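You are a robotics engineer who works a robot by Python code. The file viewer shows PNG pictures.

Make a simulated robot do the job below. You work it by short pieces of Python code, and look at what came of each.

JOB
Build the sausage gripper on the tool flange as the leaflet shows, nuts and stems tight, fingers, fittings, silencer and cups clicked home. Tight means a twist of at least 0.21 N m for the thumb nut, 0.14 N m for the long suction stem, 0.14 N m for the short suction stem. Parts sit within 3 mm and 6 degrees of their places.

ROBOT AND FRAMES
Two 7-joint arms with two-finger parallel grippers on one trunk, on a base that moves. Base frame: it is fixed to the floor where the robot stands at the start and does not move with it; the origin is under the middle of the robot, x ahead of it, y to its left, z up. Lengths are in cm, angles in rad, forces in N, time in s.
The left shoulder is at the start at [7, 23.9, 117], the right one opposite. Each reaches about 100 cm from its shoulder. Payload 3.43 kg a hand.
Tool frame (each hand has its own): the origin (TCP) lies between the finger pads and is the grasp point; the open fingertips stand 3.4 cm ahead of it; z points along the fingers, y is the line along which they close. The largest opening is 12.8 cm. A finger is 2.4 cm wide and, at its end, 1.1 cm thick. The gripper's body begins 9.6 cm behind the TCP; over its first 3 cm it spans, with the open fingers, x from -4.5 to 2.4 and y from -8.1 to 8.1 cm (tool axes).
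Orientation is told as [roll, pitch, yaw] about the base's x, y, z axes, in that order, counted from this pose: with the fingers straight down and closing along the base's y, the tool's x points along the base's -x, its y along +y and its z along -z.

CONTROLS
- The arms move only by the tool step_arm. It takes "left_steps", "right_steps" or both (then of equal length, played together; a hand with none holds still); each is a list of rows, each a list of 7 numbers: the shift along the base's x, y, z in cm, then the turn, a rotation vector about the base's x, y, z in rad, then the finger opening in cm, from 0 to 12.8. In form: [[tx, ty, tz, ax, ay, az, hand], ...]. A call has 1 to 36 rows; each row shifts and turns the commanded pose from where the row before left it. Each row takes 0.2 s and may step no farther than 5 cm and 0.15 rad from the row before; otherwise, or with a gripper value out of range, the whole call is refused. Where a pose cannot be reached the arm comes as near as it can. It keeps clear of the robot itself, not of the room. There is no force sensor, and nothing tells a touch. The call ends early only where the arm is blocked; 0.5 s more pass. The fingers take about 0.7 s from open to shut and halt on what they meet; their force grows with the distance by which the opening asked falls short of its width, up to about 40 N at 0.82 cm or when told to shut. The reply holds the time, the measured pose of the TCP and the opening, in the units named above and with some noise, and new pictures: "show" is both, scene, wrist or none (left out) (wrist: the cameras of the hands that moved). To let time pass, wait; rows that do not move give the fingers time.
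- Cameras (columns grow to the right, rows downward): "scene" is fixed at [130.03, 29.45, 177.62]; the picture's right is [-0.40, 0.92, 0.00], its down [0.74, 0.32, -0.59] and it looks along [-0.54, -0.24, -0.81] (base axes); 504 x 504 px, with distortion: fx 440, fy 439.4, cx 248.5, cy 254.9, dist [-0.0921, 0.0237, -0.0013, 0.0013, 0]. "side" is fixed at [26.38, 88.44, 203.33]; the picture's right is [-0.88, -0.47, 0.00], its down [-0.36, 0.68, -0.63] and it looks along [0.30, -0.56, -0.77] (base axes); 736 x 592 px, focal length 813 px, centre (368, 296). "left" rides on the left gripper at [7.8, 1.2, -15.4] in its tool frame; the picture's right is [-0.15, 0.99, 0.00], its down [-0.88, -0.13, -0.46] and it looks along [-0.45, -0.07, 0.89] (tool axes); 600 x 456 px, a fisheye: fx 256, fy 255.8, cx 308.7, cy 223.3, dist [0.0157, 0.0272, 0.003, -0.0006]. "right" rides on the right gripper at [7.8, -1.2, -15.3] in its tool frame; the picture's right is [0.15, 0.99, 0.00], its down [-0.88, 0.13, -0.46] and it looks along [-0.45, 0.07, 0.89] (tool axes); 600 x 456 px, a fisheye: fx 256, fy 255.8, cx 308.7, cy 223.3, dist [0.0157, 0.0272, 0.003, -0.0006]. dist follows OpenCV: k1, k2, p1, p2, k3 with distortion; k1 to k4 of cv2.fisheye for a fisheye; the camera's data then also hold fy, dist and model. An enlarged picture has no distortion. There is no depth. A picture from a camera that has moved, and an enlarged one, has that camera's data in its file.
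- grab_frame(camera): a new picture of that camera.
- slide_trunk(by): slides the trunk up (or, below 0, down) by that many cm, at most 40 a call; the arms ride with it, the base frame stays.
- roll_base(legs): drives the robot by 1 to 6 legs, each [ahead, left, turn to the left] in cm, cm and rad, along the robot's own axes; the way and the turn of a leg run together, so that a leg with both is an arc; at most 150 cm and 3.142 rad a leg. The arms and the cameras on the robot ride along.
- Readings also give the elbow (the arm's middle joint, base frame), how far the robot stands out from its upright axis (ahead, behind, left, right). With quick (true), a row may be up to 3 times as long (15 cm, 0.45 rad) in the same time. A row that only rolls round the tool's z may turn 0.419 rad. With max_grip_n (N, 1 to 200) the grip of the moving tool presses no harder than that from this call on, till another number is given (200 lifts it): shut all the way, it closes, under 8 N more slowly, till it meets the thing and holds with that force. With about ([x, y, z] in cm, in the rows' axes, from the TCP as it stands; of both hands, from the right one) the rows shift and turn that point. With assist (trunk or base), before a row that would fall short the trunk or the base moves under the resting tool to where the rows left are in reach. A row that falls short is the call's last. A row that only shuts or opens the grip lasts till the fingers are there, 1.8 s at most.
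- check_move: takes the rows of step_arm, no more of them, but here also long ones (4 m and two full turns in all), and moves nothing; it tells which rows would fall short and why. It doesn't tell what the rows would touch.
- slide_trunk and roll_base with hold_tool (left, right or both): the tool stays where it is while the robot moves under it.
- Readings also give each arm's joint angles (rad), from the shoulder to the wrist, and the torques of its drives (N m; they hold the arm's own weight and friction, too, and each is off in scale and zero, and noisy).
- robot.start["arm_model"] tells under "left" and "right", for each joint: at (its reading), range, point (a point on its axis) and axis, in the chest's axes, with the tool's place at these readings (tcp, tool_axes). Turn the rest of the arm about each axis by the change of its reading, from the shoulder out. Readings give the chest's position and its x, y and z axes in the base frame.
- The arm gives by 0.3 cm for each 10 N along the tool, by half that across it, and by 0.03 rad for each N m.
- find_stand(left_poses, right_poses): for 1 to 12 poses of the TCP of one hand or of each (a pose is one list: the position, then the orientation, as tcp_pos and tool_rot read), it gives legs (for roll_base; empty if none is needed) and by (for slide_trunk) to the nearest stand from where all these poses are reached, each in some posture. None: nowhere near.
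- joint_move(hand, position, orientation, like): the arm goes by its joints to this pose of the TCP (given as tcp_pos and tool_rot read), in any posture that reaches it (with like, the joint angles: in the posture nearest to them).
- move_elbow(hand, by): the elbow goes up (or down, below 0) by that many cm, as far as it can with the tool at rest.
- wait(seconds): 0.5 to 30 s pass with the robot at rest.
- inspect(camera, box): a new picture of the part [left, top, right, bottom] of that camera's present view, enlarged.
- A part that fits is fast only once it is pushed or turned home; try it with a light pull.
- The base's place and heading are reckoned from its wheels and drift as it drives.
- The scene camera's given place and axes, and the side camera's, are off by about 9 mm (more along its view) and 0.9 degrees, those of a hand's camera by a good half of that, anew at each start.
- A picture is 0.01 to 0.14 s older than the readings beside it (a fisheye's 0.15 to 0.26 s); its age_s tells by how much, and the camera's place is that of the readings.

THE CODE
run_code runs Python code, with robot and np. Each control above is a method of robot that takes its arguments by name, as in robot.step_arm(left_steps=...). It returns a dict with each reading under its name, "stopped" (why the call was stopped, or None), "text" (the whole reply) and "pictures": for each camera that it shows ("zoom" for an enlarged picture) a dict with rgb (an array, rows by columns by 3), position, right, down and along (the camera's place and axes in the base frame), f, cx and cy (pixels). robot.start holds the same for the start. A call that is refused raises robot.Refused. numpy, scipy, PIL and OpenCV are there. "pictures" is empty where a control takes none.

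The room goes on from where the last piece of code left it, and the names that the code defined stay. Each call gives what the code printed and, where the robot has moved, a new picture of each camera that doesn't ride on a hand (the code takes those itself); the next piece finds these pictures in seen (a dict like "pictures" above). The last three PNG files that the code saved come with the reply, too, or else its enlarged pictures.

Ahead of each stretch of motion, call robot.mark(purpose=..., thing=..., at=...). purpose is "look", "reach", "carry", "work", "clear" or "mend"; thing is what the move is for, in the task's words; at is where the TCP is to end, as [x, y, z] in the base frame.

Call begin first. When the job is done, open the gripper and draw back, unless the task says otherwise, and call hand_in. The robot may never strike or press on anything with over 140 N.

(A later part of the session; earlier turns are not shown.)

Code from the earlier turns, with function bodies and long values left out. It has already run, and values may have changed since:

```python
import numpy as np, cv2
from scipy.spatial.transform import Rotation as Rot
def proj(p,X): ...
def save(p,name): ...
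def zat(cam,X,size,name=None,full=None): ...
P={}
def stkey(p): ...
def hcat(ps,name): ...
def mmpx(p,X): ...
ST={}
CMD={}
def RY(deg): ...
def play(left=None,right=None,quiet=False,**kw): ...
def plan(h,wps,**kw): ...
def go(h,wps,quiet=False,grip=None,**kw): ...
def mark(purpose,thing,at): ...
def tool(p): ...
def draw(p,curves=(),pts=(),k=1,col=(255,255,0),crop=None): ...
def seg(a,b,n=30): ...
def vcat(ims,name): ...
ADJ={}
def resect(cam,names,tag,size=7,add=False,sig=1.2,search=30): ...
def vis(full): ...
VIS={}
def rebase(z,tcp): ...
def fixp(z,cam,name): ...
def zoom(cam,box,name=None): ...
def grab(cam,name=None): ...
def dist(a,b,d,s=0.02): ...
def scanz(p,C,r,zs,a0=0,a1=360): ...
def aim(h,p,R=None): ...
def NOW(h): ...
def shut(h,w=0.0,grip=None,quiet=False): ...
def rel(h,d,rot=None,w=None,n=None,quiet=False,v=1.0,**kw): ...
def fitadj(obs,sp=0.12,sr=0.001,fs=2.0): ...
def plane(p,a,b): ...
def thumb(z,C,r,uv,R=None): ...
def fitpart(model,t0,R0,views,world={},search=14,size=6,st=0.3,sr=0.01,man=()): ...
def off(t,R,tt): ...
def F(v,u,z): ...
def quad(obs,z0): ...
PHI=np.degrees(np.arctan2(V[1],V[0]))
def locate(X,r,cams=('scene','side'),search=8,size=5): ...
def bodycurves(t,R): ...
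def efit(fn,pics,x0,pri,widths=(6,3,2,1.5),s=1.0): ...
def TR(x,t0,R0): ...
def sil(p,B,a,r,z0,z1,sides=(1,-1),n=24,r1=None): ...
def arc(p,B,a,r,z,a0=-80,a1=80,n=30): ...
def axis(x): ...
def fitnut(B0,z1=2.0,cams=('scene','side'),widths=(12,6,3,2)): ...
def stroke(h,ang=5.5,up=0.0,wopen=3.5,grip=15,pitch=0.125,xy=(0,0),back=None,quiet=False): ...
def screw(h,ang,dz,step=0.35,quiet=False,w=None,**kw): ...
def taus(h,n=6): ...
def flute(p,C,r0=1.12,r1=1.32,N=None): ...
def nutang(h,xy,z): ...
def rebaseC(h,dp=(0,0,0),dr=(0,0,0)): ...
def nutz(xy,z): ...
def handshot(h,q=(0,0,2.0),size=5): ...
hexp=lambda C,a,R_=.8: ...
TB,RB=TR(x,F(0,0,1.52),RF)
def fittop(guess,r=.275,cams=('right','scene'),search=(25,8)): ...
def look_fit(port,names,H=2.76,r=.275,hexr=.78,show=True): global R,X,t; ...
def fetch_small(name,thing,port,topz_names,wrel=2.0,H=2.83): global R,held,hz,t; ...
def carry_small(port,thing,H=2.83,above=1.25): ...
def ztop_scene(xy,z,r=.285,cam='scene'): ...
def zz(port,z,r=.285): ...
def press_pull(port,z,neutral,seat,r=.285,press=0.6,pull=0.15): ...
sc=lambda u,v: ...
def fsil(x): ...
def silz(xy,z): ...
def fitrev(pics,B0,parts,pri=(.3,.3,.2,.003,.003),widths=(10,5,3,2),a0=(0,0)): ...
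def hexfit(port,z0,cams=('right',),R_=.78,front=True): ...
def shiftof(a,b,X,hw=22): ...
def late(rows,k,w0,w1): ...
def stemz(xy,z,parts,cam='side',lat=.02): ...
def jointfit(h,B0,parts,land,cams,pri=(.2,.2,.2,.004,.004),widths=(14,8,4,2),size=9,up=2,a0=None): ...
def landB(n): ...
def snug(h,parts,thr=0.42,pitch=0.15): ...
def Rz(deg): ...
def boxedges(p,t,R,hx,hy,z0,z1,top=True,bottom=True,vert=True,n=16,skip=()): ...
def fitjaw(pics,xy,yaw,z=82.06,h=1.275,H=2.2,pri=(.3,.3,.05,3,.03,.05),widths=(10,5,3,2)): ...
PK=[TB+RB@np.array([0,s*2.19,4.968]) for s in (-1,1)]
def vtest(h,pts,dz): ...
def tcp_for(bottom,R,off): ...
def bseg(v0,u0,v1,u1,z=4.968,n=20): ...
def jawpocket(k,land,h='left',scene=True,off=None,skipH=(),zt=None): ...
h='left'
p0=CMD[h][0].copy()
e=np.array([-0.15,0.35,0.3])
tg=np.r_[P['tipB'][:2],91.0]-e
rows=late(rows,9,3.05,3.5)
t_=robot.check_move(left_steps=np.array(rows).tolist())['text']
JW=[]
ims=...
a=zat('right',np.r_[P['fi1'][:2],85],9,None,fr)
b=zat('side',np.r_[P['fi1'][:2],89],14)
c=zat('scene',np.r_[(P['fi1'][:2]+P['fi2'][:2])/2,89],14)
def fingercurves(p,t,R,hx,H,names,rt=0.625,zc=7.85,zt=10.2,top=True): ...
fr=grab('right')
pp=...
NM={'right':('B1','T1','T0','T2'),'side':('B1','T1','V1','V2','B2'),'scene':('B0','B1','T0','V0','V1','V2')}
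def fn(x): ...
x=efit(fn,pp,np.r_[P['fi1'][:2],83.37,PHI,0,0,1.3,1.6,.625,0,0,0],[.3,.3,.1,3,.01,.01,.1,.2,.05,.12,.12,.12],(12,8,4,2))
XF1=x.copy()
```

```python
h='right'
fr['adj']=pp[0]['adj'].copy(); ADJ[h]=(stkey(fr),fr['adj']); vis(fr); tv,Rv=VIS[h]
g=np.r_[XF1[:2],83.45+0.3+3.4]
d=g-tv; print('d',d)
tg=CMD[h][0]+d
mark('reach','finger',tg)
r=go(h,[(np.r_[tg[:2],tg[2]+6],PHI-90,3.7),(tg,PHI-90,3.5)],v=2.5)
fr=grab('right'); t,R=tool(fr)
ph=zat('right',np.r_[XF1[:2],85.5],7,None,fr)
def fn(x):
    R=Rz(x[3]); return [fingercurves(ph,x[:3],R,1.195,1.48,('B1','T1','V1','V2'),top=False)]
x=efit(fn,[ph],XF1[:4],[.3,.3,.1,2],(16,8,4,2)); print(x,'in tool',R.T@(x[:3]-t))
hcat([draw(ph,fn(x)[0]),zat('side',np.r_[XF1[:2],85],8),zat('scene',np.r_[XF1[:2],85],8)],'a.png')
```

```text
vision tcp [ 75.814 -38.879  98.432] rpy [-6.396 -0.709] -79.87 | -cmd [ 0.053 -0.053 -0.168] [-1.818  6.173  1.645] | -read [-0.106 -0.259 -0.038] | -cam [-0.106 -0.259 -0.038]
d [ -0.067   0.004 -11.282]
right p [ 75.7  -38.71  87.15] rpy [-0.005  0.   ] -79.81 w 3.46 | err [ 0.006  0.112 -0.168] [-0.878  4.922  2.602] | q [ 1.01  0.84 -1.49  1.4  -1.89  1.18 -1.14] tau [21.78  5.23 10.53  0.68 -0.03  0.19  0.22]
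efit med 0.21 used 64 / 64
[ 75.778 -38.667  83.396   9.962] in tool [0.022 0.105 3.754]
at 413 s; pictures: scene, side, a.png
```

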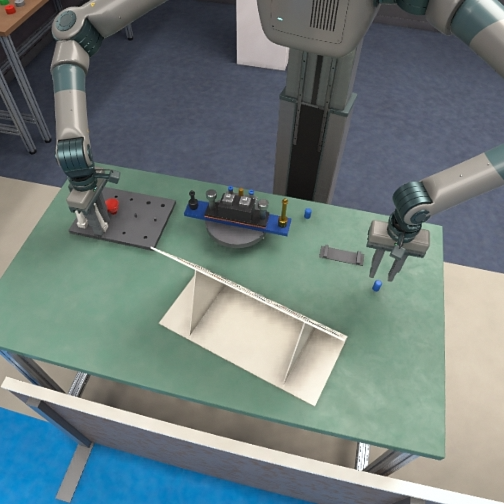

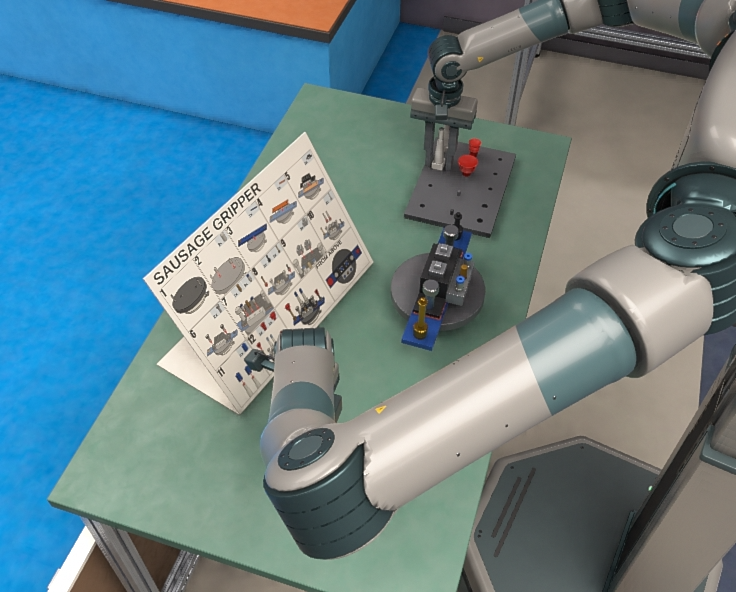

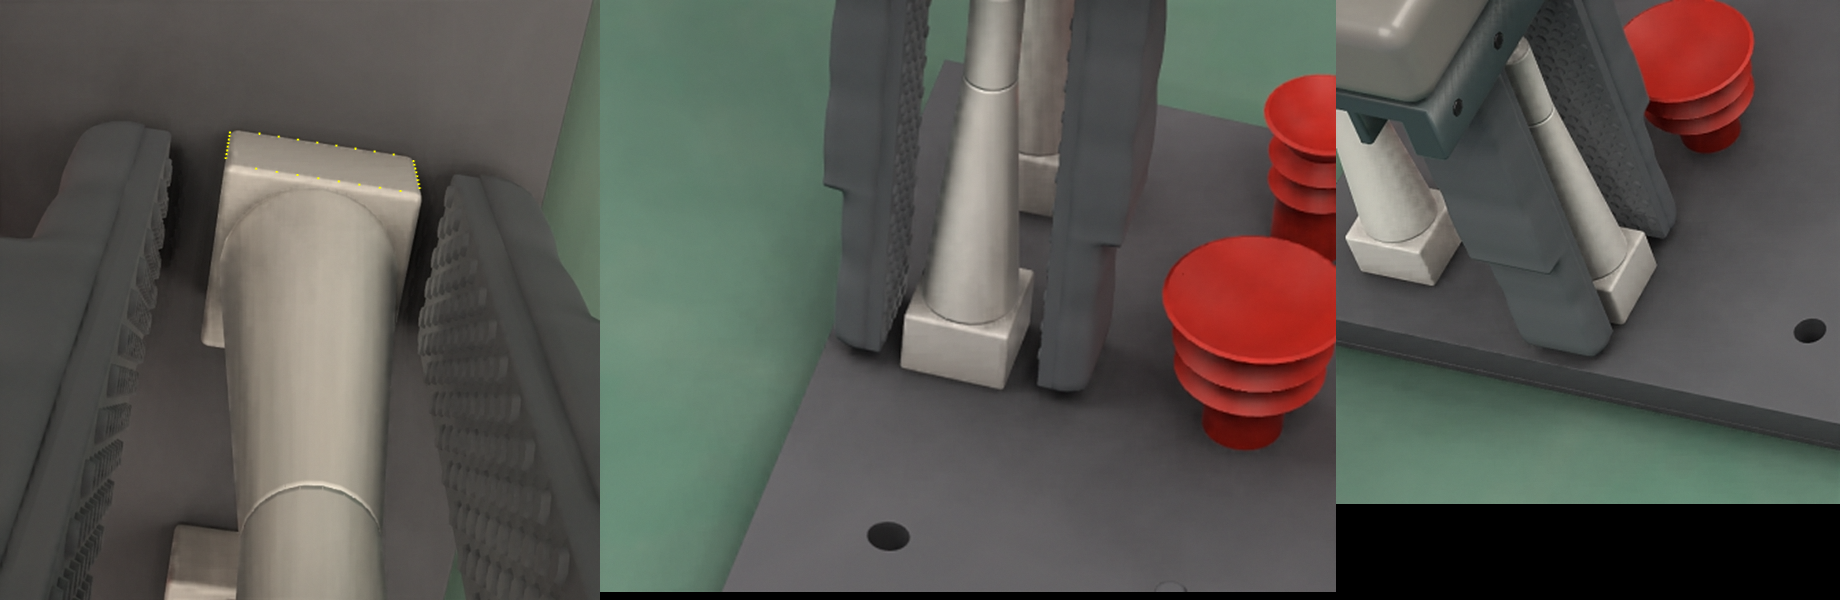

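```python
h='right'
mark('reach','finger',CMD[h][0])
r=shut(h,0,grip=25)
def finger_in_hand(h='right',off=(0,0,3.72)):
    fr=grab(h); t,R=tool(fr); c=t+R@np.array(off); ph=zat(h,c+[0,0,3],9,None,fr); y0=np.degrees(np.arctan2(R[1,0],R[0,0]))-90
    def fn(x):
        Rf=Rot.from_rotvec([x[4],x[5],0]).as_matrix()@Rz(x[3])
        return [fingercurves(ph,x[:3],Rf,1.195,1.48,('B1','T1','V1','V2'),top=False)+sil(ph,x[:3],Rf[:,2],1.11,2.6,7.2,r1=.66)[:0]+[arc(ph,x[:3],Rf[:,2],.61,7.87,-65,65)]]
    x=efit(fn,[ph],np.r_[c,y0,0,0],[.3,.3,.1,2,.005,.005],(16,8,4,2)); o=R.T@(x[:3]-t); print(x,'in tool',o)
    save(draw(ph,fn(x)[0]),'b.png'); return o
FT=finger_in_hand()
p0=CMD[h][0].copy(); e=np.array([0.0,0.0,-0.15])
tg=tcp_for(JW[0][:3]+[0,0,0.9+0.5],RY(PHI-90),FT)-e
rows=plan(h,[(p0+[0,0,2.5],None,None),(p0+[0,0,5.0],None,None),((67.5,-22.5,102.3),None,None),(tg+[0.8,-2,2.2],None,None),(tg+[0,0,1.2],None,None),(tg,None,None)],v=3.0)
print(np.round(np.cumsum(rows[:,:3],0)+p0,1)); print(robot.check_move(right_steps=np.array(rows).tolist())['text'])
```

```text
right p [ 75.75 -38.73  87.14] rpy [-0.005  0.   ] -79.81 w 2.37 | err [ 0.056  0.092 -0.178] [-0.878  4.922  2.602] | q [ 1.01  0.84 -1.49  1.4  -1.89  1.18 -1.14] tau [21.52  4.28 10.04  0.99  0.24  0.41  0.2 ]
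efit med 0.2 used 94 / 94
[ 75.737 -38.747  83.325  10.785  -0.007   0.002] in tool [-0.02   0.002  3.815]
[[ 75.7 -38.8  88.8]
 [ 75.7 -38.8  91.4]
 [ 74.9 -37.3  93.2]
 [ 73.7 -34.8  94.8]
 [ 72.6 -32.6  96.1]
 [ 71.4 -30.3  97.5]
 [ 70.3 -28.1  98.9]
 [ 69.2 -25.8 100.3]
 [ 68.  -23.5 101.6]
 [ 66.9 -21.1 102.3]
 [ 65.7 -18.4 102.4]
 [ 64.5 -15.8 102.5]
 [ 63.4 -13.2 102.6]
 [ 62.1 -10.4 102.7]
 [ 61.   -7.7 102.5]
 [ 60.4  -6.3 101.5]
 [ 60.4  -6.3 100.6]]
every row is in reach
at 414 s; pictures: scene, side, b.png
```

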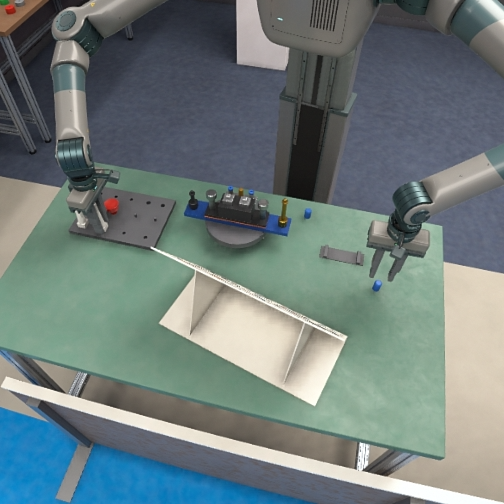

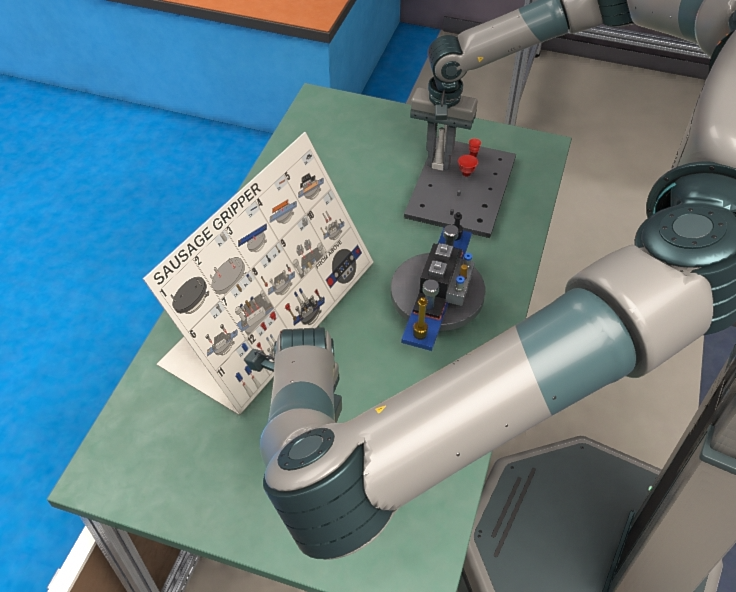

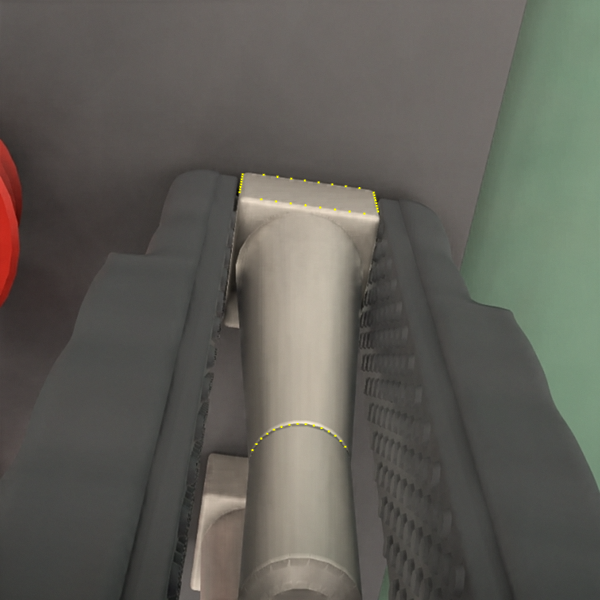

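```python
mark('carry','finger',tg)
r=play(right=rows)
fr=grab('right')
X=JW[0][:3]+[0,0,1]
hcat([zat('right',X,8,None,fr),zat('side',X,7),zat('scene',X,7)],'a.png')
```

```text
right p [ 60.54  -6.54 100.55] rpy [-0.004 -0.001] -79.76 w 2.36 | err [ 0.163 -0.256 -0.055] [-1.689  3.761  3.6  ] | q [ 1.12  0.47 -1.52  2.08 -2.    1.63 -0.16] tau [22.2  -0.82 10.25  1.94  0.17  0.13  0.13]
at 419 s; pictures: scene, side, a.png
```

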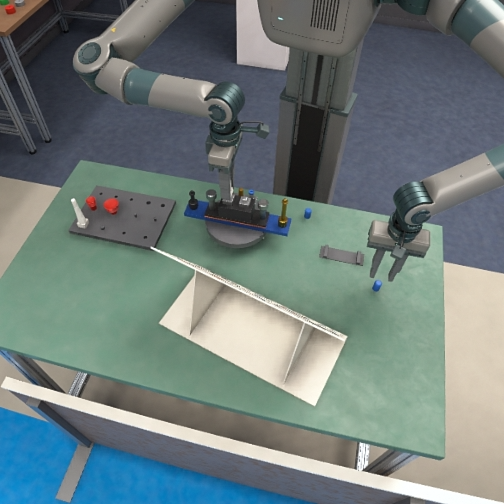

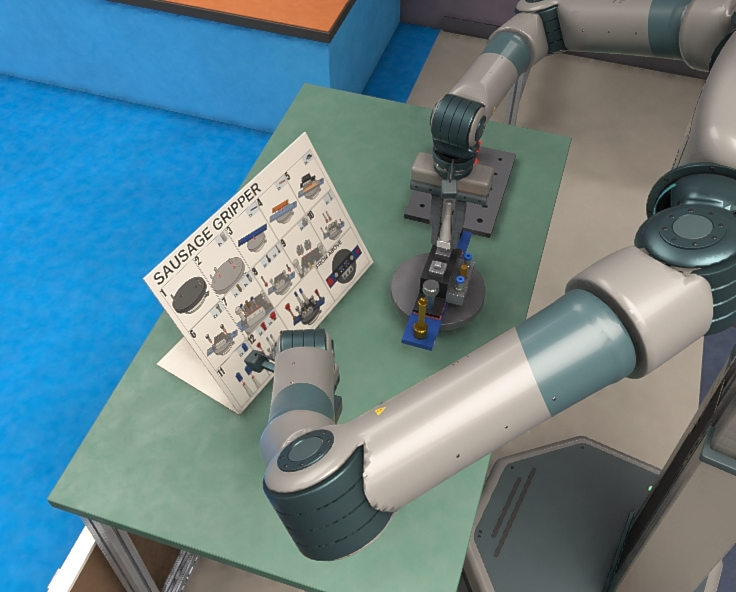

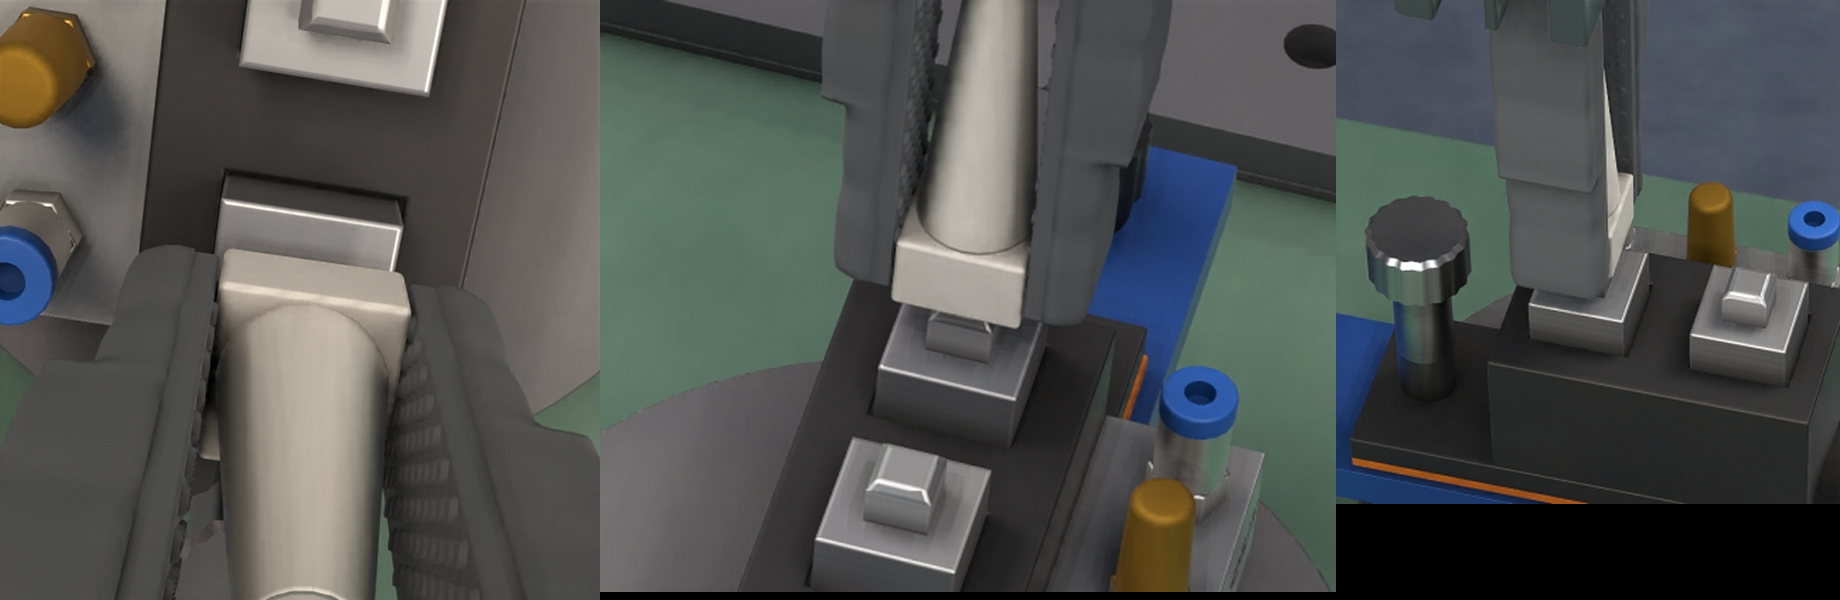

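```python
def jseg(k,v0,u0,v1,u1,z=0,n=20):
    R=Rz(JW[k][3]); return seg(JW[k][:3]+R@np.array([v0,u0,z]),JW[k][:3]+R@np.array([v1,u1,z]),n)
def fingerjaw(k,land,off=None,h='right',widths=(14,8,4,2)):
    f=grab(h); t,R=tool(f); off=FT if off is None else off; X=JW[k][:3]+[0,0,1]
    ph=zat(h,X,7,None,f); pw=zat(h,X+RB@[0,2.5,-1],12,None,f); pd=zat('side',X,5); ps=zat('scene',X,5)
    t0=t+R@off; y0=np.degrees(np.arctan2(R[1,0],R[0,0]))-90; pics=[ph,pw,pd,ps]
    def fn(x):
        ph['adj']=x[6:12]; pw['adj']=x[6:12]; Rf=Rot.from_rotvec([x[4],x[5],0]).as_matrix()@Rz(x[3])
        W=lambda v,u,z:x[:3]+Rf@np.array([v,u,z])
        return [fingercurves(ph,x[:3],Rf,1.195,1.48,('B1','T1','V1','V2'),top=False)+land[0],land[1],
                fingercurves(pd,x[:3],Rf,1.195,1.48,('B1','T1','V1','V2'),top=False),
                [seg(W(-1.195,1.195,.2),W(-1.195,1.195,1.3),12),seg(W(-1.0,1.195,0),W(0.0,1.195,0),10),seg(W(-1.0,1.195,1.48),W(0.0,1.195,1.48),10)]]
    x=efit(fn,pics,np.r_[t0,y0,0,0,np.zeros(6)],[.3,.3,.3,1,.005,.005]+[.15]*3+[.002]*3,widths)
    hcat([cv2.resize(draw(p,c),None,fx=.8,fy=.8) for p,c in zip(pics,fn(x))],'a.png')
    f['adj']=x[6:12].copy(); ADJ[h]=(stkey(f),f['adj']); vis(f); tv,Rv=VIS[h]
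    d=RB.T@(x[:3]-JW[k][:3]); print('finger foot - jaw top (v,u,z)',d,'yaw diff',x[3]-JW[k][3],'tilt',x[4:6],'in tool',Rv.T@(x[:3]-tv))
    return x,d
land0=([jseg(0,-1.1,1.275,1.1,1.275)],
       [jseg(1,1.275,-1.1,1.275,1.1),jseg(1,-1.275,-1.1,-1.275,1.1),jseg(1,-1.1,-1.275,1.1,-1.275),jseg(1,-1.1,1.275,1.1,1.275),bseg(2.47,-1.2,2.47,4.1),bseg(-2.47,-1.2,-2.47,4.1)])
x,d=fingerjaw(0,land0)
```

```text
efit med 0.63 used 281 / 300
 vision tcp [ 60.485  -6.447 100.478] rpy [-2.629 -1.522] -79.81 | -cmd [ 0.108 -0.163 -0.126] [-1.96   2.321  2.663] | -read [-0.055  0.093 -0.072] | -cam [-0.055  0.093 -0.072]
finger foot - jaw top (v,u,z) [ 0.029 -0.114  1.662] yaw diff 0.2855938847720694 tilt [-0.004 -0.   ] in tool [ 0.053 -0.038  3.577]
at 419 s; pictures: a.png
```

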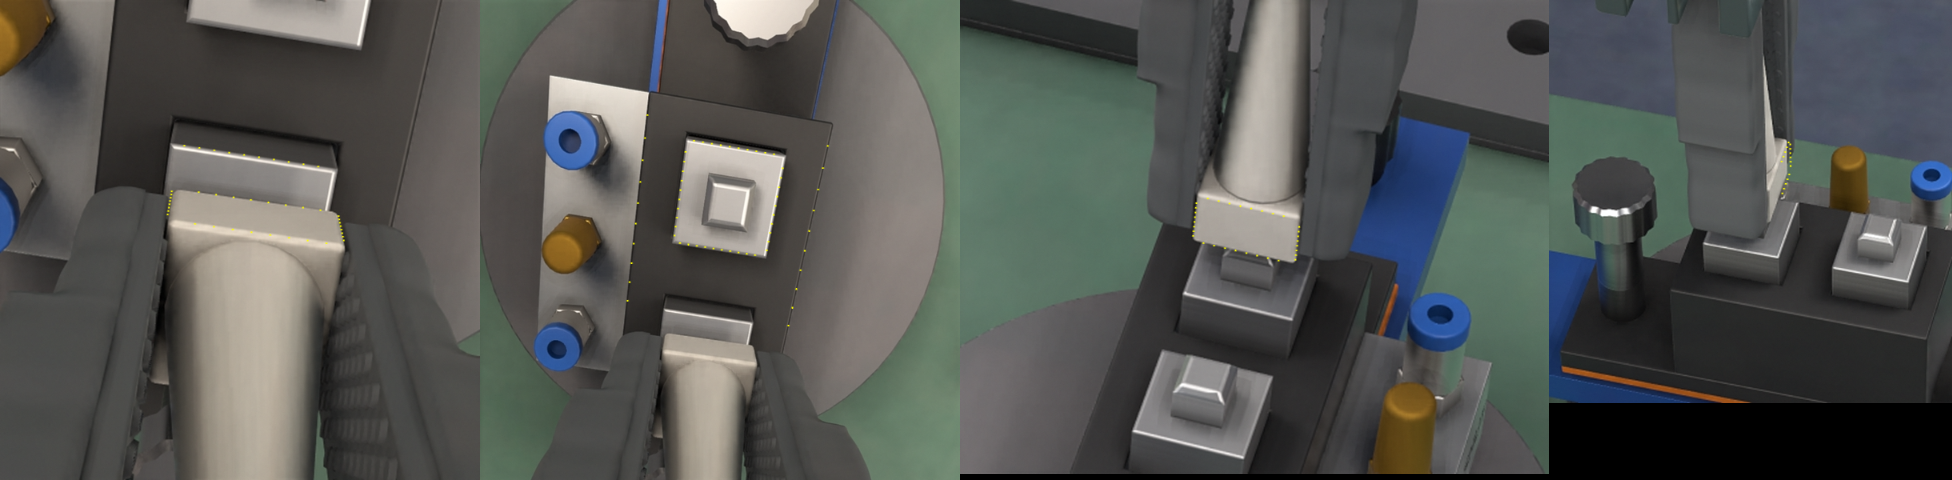

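```python
def showfinger(x,k):
    f=grab('right'); X=JW[k][:3]+[0,0,1.5]; Rf=Rot.from_rotvec([x[4],x[5],0]).as_matrix()@Rz(x[3])
    ph=zat('right',X,4.5,None,f); ph['adj']=ADJ['right'][1]; ims=[]
    for p in (ph,zat('side',X,4),zat('scene',X,4)):
        cs=list(boxedges(p,x[:3],Rf,1.195,1.195,0,1.48,n=20).values())+list(boxedges(p,JW[k][:3],Rz(JW[k][3]),1.275,1.275,-1.1,0,bottom=False,n=20).values())
        im=draw(p,cs,col=(255,0,0),k=2); H,W=im.shape[:2]; c=(proj(p,X)[0]*2).astype(int); s=330 if p['cam']!='right' else 480
        ims.append(cv2.resize(im[max(c[1]-s,0):c[1]+s,max(c[0]-s,0):c[0]+s],(660,660),interpolation=cv2.INTER_AREA))
    hcat(ims,'a.png')
showfinger(x,0)
```

```text
at 419 s; pictures: a.png
```

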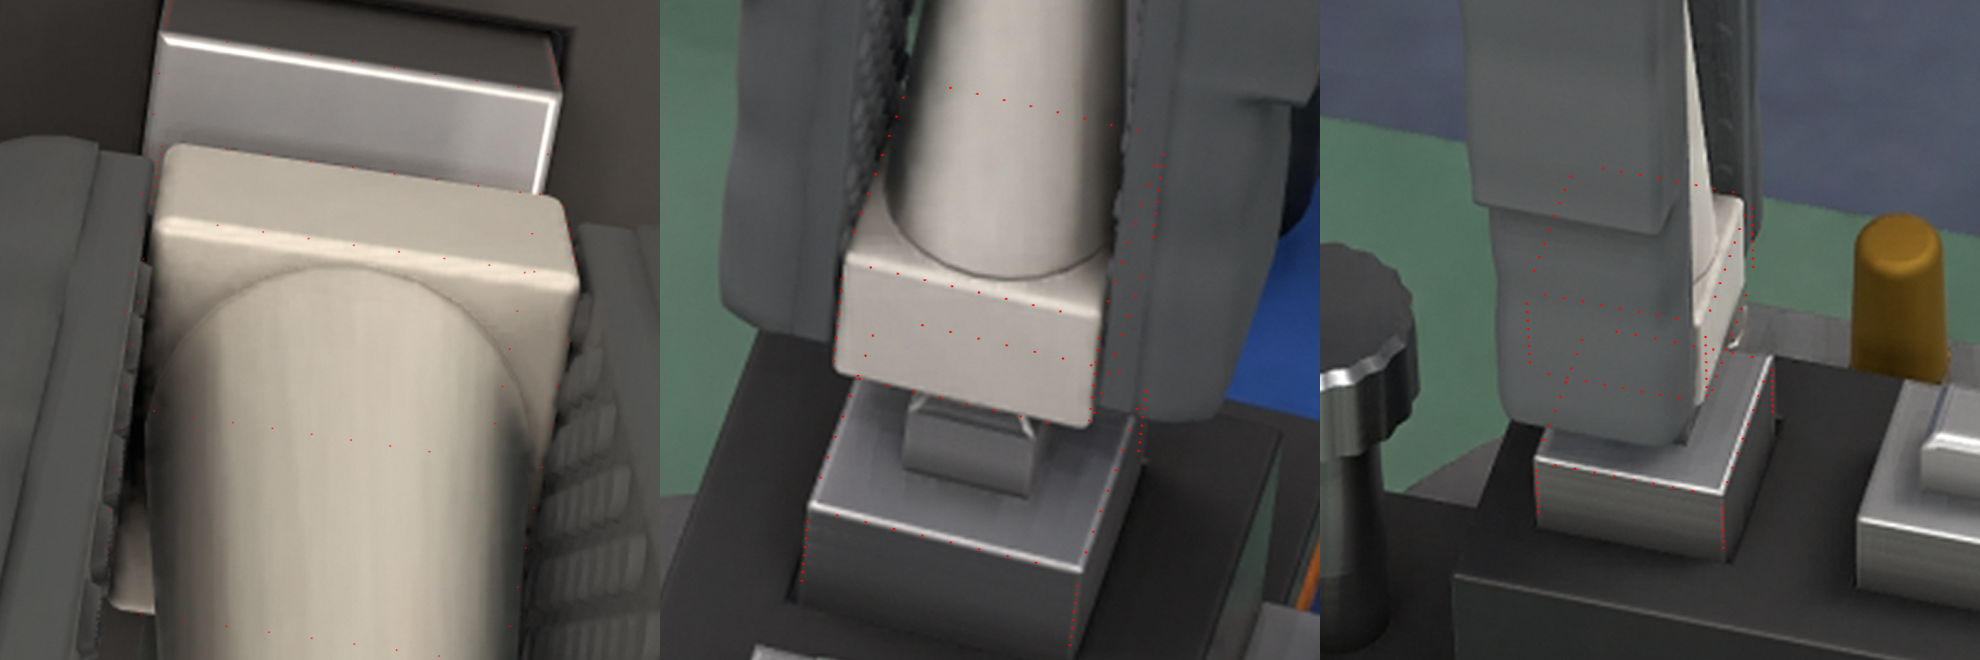

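```python
h='right'; dd=RB@np.array([-0.02,0.14,-0.6])
mark('carry','finger',CMD[h][0]+dd)
rel(h,dd,n=2)
FT=np.array([0.0,-0.03,3.68])
x,d=fingerjaw(0,land0,widths=(10,6,3,2)); showfinger(x,0)
```

```text
right p [60.45 -6.03 99.82] rpy [-0.004 -0.004] -79.76 w 2.36 | err [ 0.116  0.12  -0.184] [-4.642  3.233  3.594] | q [ 1.11  0.46 -1.52  2.07 -2.01  1.63 -0.16] tau [21.8  -1.67 10.07  1.63 -0.1   0.25  0.22]
efit med 0.38 used 276 / 300
 vision tcp [60.441 -6.079 99.874] rpy [-2.608 -3.312] -79.75 | -cmd [ 0.107  0.071 -0.131] [-3.72   1.984  3.635] | -read [-0.009 -0.049  0.054] | -cam [-0.009 -0.049  0.054]
finger foot - jaw top (v,u,z) [0.064 0.211 0.912] yaw diff 0.5192981278090798 tilt [-0.004 -0.001] in tool [ 0.015 -0.023  3.723]
at 419 s; pictures: scene, side, a.png
```

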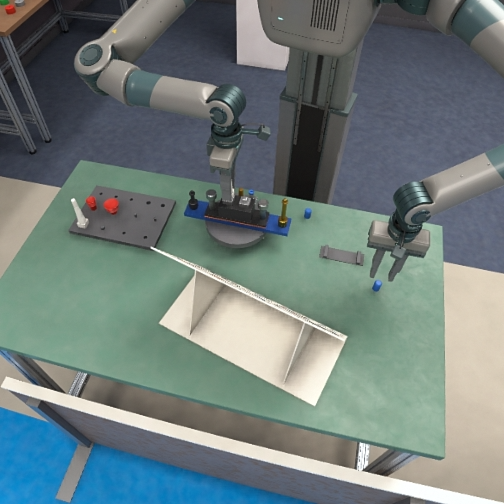

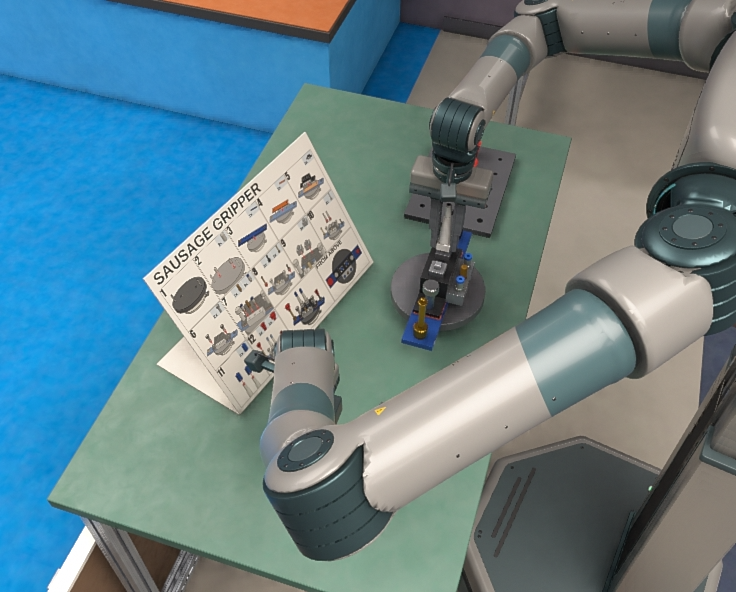

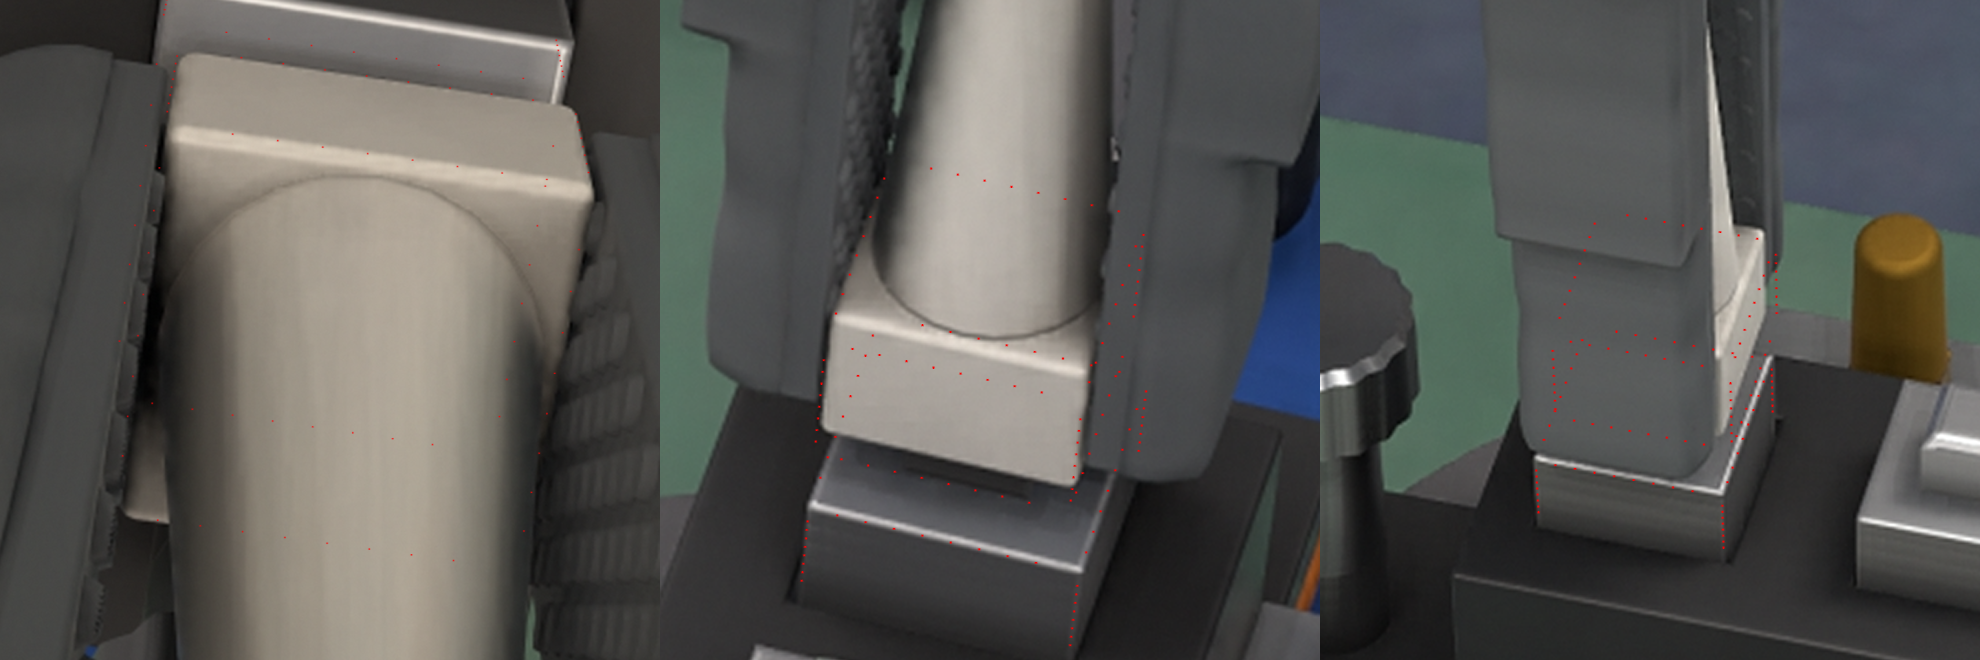

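```python
tv,Rv=ST['right']['p'],ST['right']['R']
f=grab('right'); t,R=tool(f)
want=JW[0][:3]+RB@np.array([0.05,0.07,1.05])
x,d=fingerjaw(0,land0,off=R.T@(want-t),widths=(7,4,2)); showfinger(x,0)
```

```text
efit med 0.27 used 266 / 300
 vision tcp [60.429 -5.995 99.841] rpy [-2.528 -3.547] -79.76 | -cmd [ 0.096  0.155 -0.163] [-3.936  1.864  3.557] | -read [-0.021  0.035  0.021] | -cam [-0.021  0.035  0.021]
finger foot - jaw top (v,u,z) [0.07  0.063 1.054] yaw diff 0.5929962718435249 tilt [-0.002 -0.   ] in tool [-0.218 -0.022  3.549]
at 419 s; pictures: a.png
```

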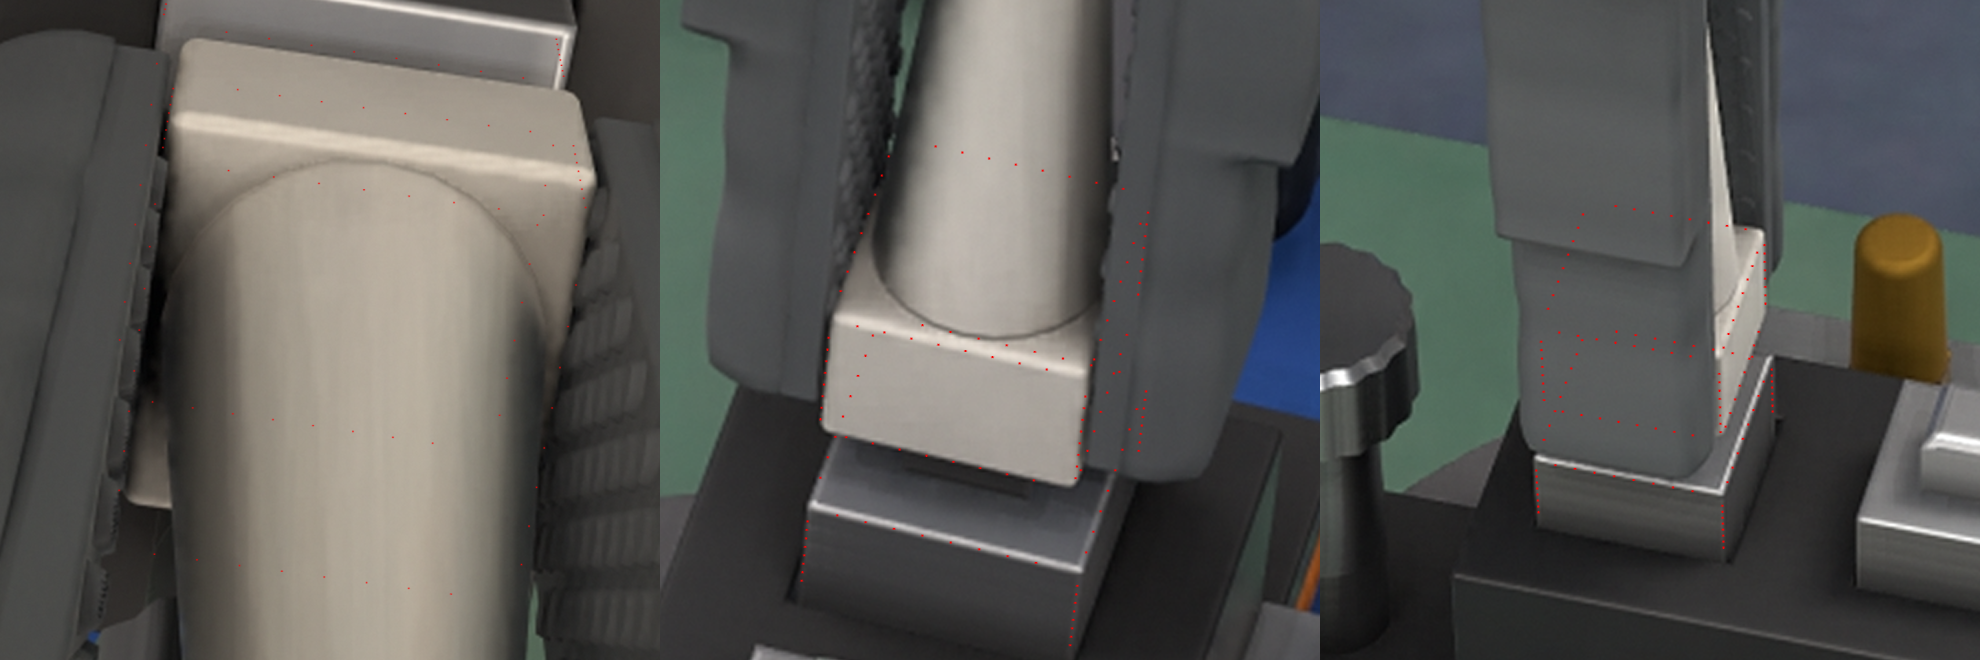

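```python
def bigdraw(p,cs,X,half,size=620):
    k=3; im=cv2.resize(p['rgb'],None,fx=k,fy=k,interpolation=cv2.INTER_CUBIC).copy()
    for c in cs:
        for u in proj(p,c): cv2.circle(im,(int((u[0]+.5)*k),int((u[1]+.5)*k)),max(2,int(half*10/mmpx(p,X)*k/220)),(255,0,0),-1)
    c=((proj(p,X)[0]+.5)*k).astype(int); s=int(half*10/mmpx(p,X)*k)
    return cv2.resize(im[max(c[1]-s,0):c[1]+s,max(c[0]-s,0):c[0]+s],(size,size),interpolation=cv2.INTER_AREA)
def handadj(h,f,pics,curves,widths=(14,8,4,2)):
    def fn(x):
        for p in pics: p['adj']=x
        return curves
    a=efit(fn,pics,np.zeros(6),[.15]*3+[.002]*3,widths); fn(a)
    f['adj']=a.copy(); ADJ[h]=(stkey(f),f['adj']); vis(f); return a
def fingerjaw(k,land,h='right',widths=(9,5,3,2),side=True,scene=True):
    f=grab(h); X=JW[k][:3]+[0,0,1]
    ph=zat(h,X,7,None,f); pw=zat(h,X+RB@[0,2.5,-1],12,None,f); pd=zat('side',X,5); ps=zat('scene',X,5)
    a=handadj(h,f,[pw],[land[0]+land[1]]); t,R=VIS[h]
    t0=t+R@FT; y0=np.degrees(np.arctan2(R[1,0],R[0,0]))-90; pics=[ph,pw,pd,ps]
    def fn(x):
        ph['adj']=x[6:12]; pw['adj']=x[6:12]; Rf=Rot.from_rotvec([x[4],x[5],0]).as_matrix()@Rz(x[3])
        W=lambda v,u,z:x[:3]+Rf@np.array([v,u,z])
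        return [fingercurves(ph,x[:3],Rf,1.195,1.48,('B1','T1','V1','V2'),top=False)+land[0],land[1],
                fingercurves(pd,x[:3],Rf,1.195,1.48,('B1','T1','V1','V2'),top=False),
                [seg(W(-1.15,1.15,.2),W(-1.15,1.15,1.3),12),seg(W(-1.0,1.17,0.03),W(0.0,1.17,0.03),10)]]
    x=efit(fn,pics,np.r_[t0,y0,0,0,a],[.15,.15,.15,1,.004,.004]+[.05]*3+[.002]*3,widths)
    c=fn(x); hcat([bigdraw(p,q,x[:3]+[0,0,.3],2.6) for p,q in zip([ph,pd,ps],[c[0],c[2],c[3]])],'a.png')
    f['adj']=x[6:12].copy(); ADJ[h]=(stkey(f),f['adj']); vis(f); tv,Rv=VIS[h]
    d=RB.T@(x[:3]-JW[k][:3]); print('finger foot - jaw top (v,u,z)',d,'yaw diff',x[3]-JW[k][3],'tilt',x[4:6],'in tool',Rv.T@(x[:3]-tv))
    return x,d
FT=np.array([0.03,-0.03,3.62])
x,d=fingerjaw(0,land0)
```

```text
efit med 0.22 used 140 / 140
 vision tcp [60.496 -6.298 99.882] rpy [-3.59  -4.918] -79.7 | -cmd [ 0.162 -0.148 -0.122] [-5.474  2.665  4.64 ] | -read [ 0.046 -0.268  0.062] | -cam [ 0.046 -0.268  0.062]
efit med 0.38 used 274 / 290
 vision tcp [60.49  -6.304 99.931] rpy [-3.38  -4.912] -79.72 | -cmd [ 0.156 -0.153 -0.073] [-5.431  2.461  4.134] | -read [ 0.04  -0.274  0.111] | -cam [ 0.04  -0.274  0.111]
finger foot - jaw top (v,u,z) [ 0.073 -0.027  0.958] yaw diff 0.3614302558412774 tilt [-0.003 -0.   ] in tool [ 0.012 -0.019  3.734]
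at 419 s; pictures: a.png
```

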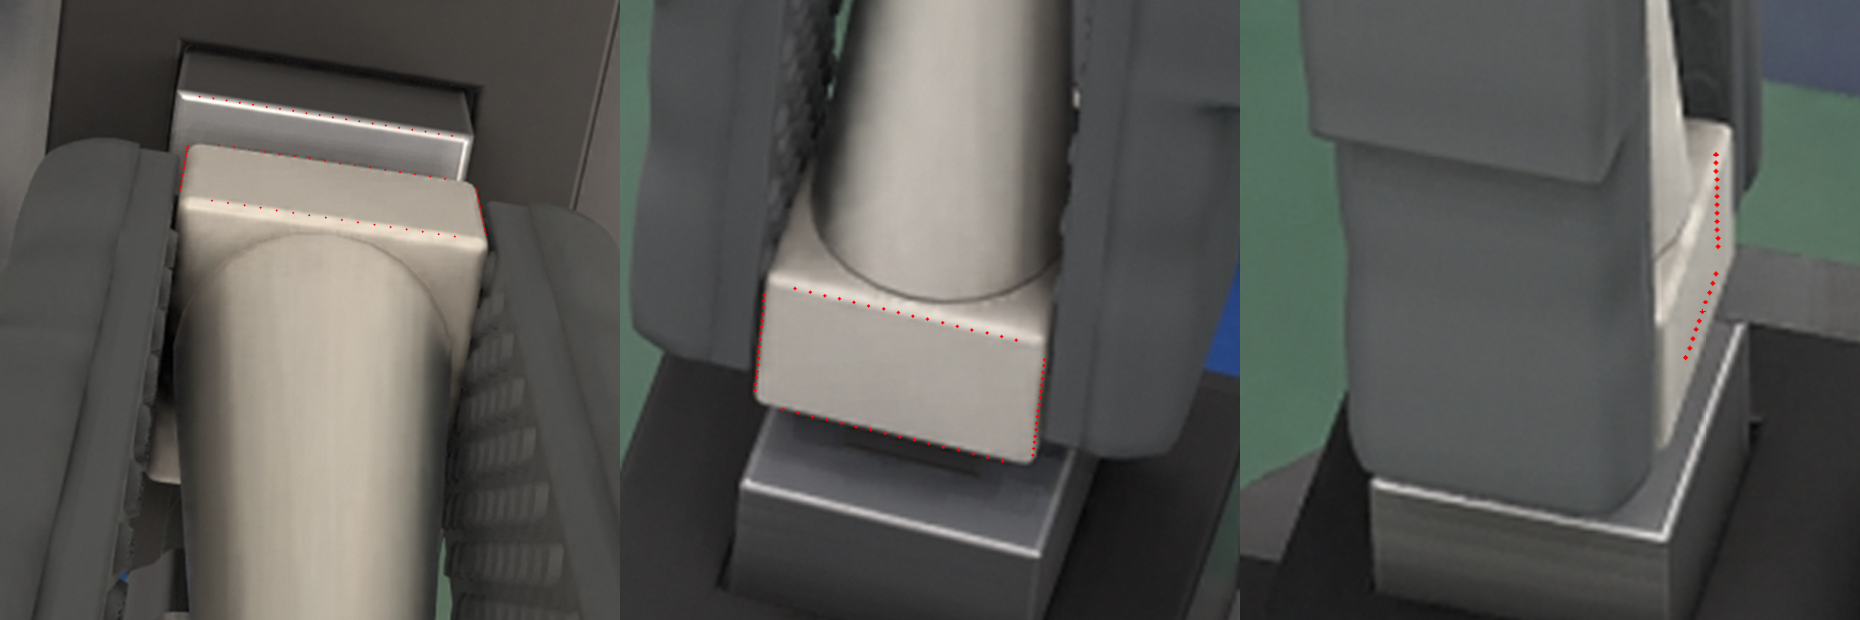

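```python
h='right'; dd=RB@np.array([-0.04,-0.01,-0.9])
mark('carry','finger',CMD[h][0]+dd)
pre=ST[h]['tau'].copy()
rel(h,dd,n=3)
FT=np.array([0.01,-0.02,3.72])
land0b=([],land0[1])
x,d=fingerjaw(0,land0b); print('dtau',ST[h]['tau']-pre)
```

```text
right p [60.29 -6.23 99.06] rpy [-0.004 -0.004] -79.76 w 2.36 | err [-0.007 -0.061 -0.044] [-4.642  3.233  3.594] | q [ 1.1   0.46 -1.53  2.06 -2.03  1.62 -0.17] tau [21.12 -1.12  9.59  1.9  -0.01  0.13  0.17]
efit med 0.19 used 120 / 120
 vision tcp [60.377 -6.307 99.042] rpy [-3.941 -3.87 ] -79.73 | -cmd [ 0.08  -0.139 -0.062] [-4.504  3.197  3.967] | -read [ 0.087 -0.077 -0.018] | -cam [ 0.087 -0.077 -0.018]
efit med 0.25 used 253 / 270
 vision tcp [60.381 -6.307 99.028] rpy [-4.096 -3.671] -79.71 | -cmd [ 0.084 -0.138 -0.076] [-4.337  3.384  4.392] | -read [ 0.091 -0.077 -0.032] | -cam [ 0.091 -0.077 -0.032]
finger foot - jaw top (v,u,z) [-0.074  0.07   0.247] yaw diff 0.13806459682457373 tilt [-0.002  0.   ] in tool [ 0.086 -0.056  3.541]
dtau [-0.68  0.55 -0.48  0.27  0.09 -0.12 -0.05]
at 420 s; pictures: scene, side, a.png
```

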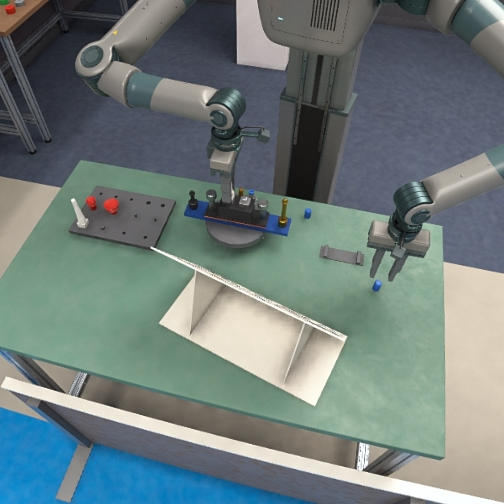

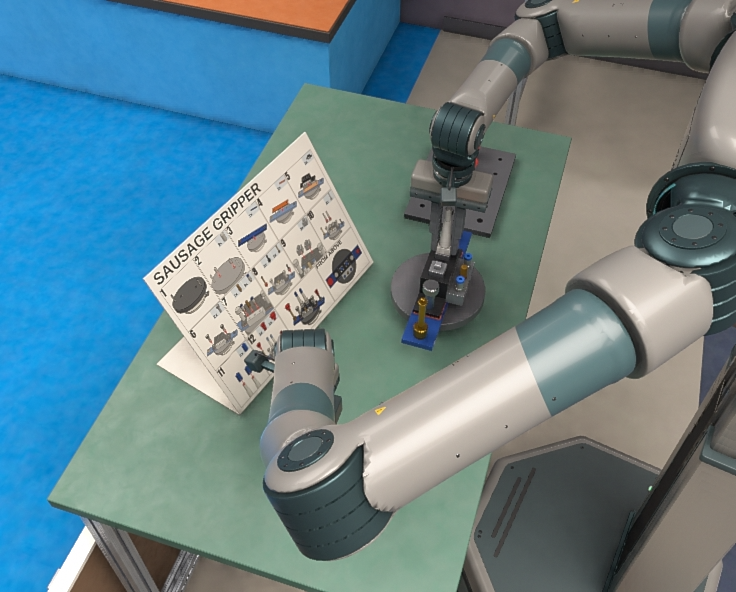

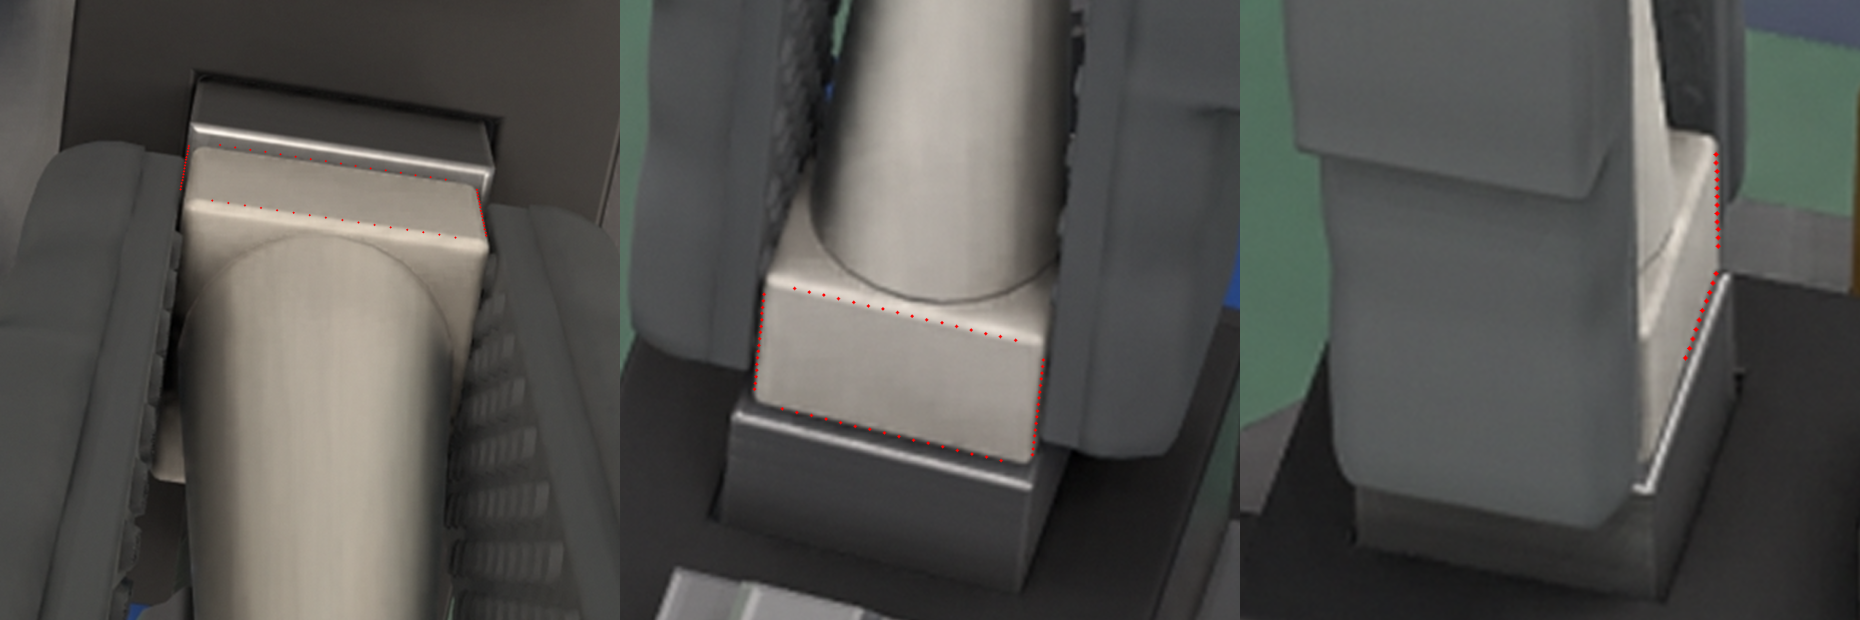

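```python
h='right'
def snap(k): return zat('side',JW[k][:3]+[0,0,2],6)
def marks(k): return JW[k][:3]+RB@np.array([0.9,1.195,1.48]), JW[k][:3]+RB@np.array([-1.2,1.275,0])
s0=snap(0); z0c=CMD[h][0][2]; pre=ST[h]['tau'].copy()
mark('work','finger',CMD[h][0]+[0,0,-0.6])
rel(h,[0,0,-0.6],n=3)
s1=snap(0); Xf,Xj=marks(0); Xf=Xf+[0,0,0.2]
print('finger',shiftof(s0,s1,Xf),'jaw',shiftof(s0,s1,Xj+[0,0,-0.3],hw=14),'dtau',ST[h]['tau']-pre)
hcat([bigdraw(s,[],JW[0][:3]+[0,0,.5],2.4) for s in (s0,s1)],'b.png')
```

```text
right p [60.43 -6.25 98.96] rpy [-0.003 -0.002] -79.76 w 2.36 | err [ 0.133 -0.081  0.456] [-2.497  2.601  3.599] | q [ 1.11  0.46 -1.54  2.06 -2.02  1.61 -0.16] tau [16.72 -0.77  6.5   0.79 -0.01 -0.28  0.25]
finger dz -0.110 lateral -0.033 score 0.99 jaw dz -0.056 lateral -0.009 score 1.00 dtau [-4.4   0.35 -3.09 -1.11  0.   -0.41  0.08]
at 421 s; pictures: scene, side, b.png
```

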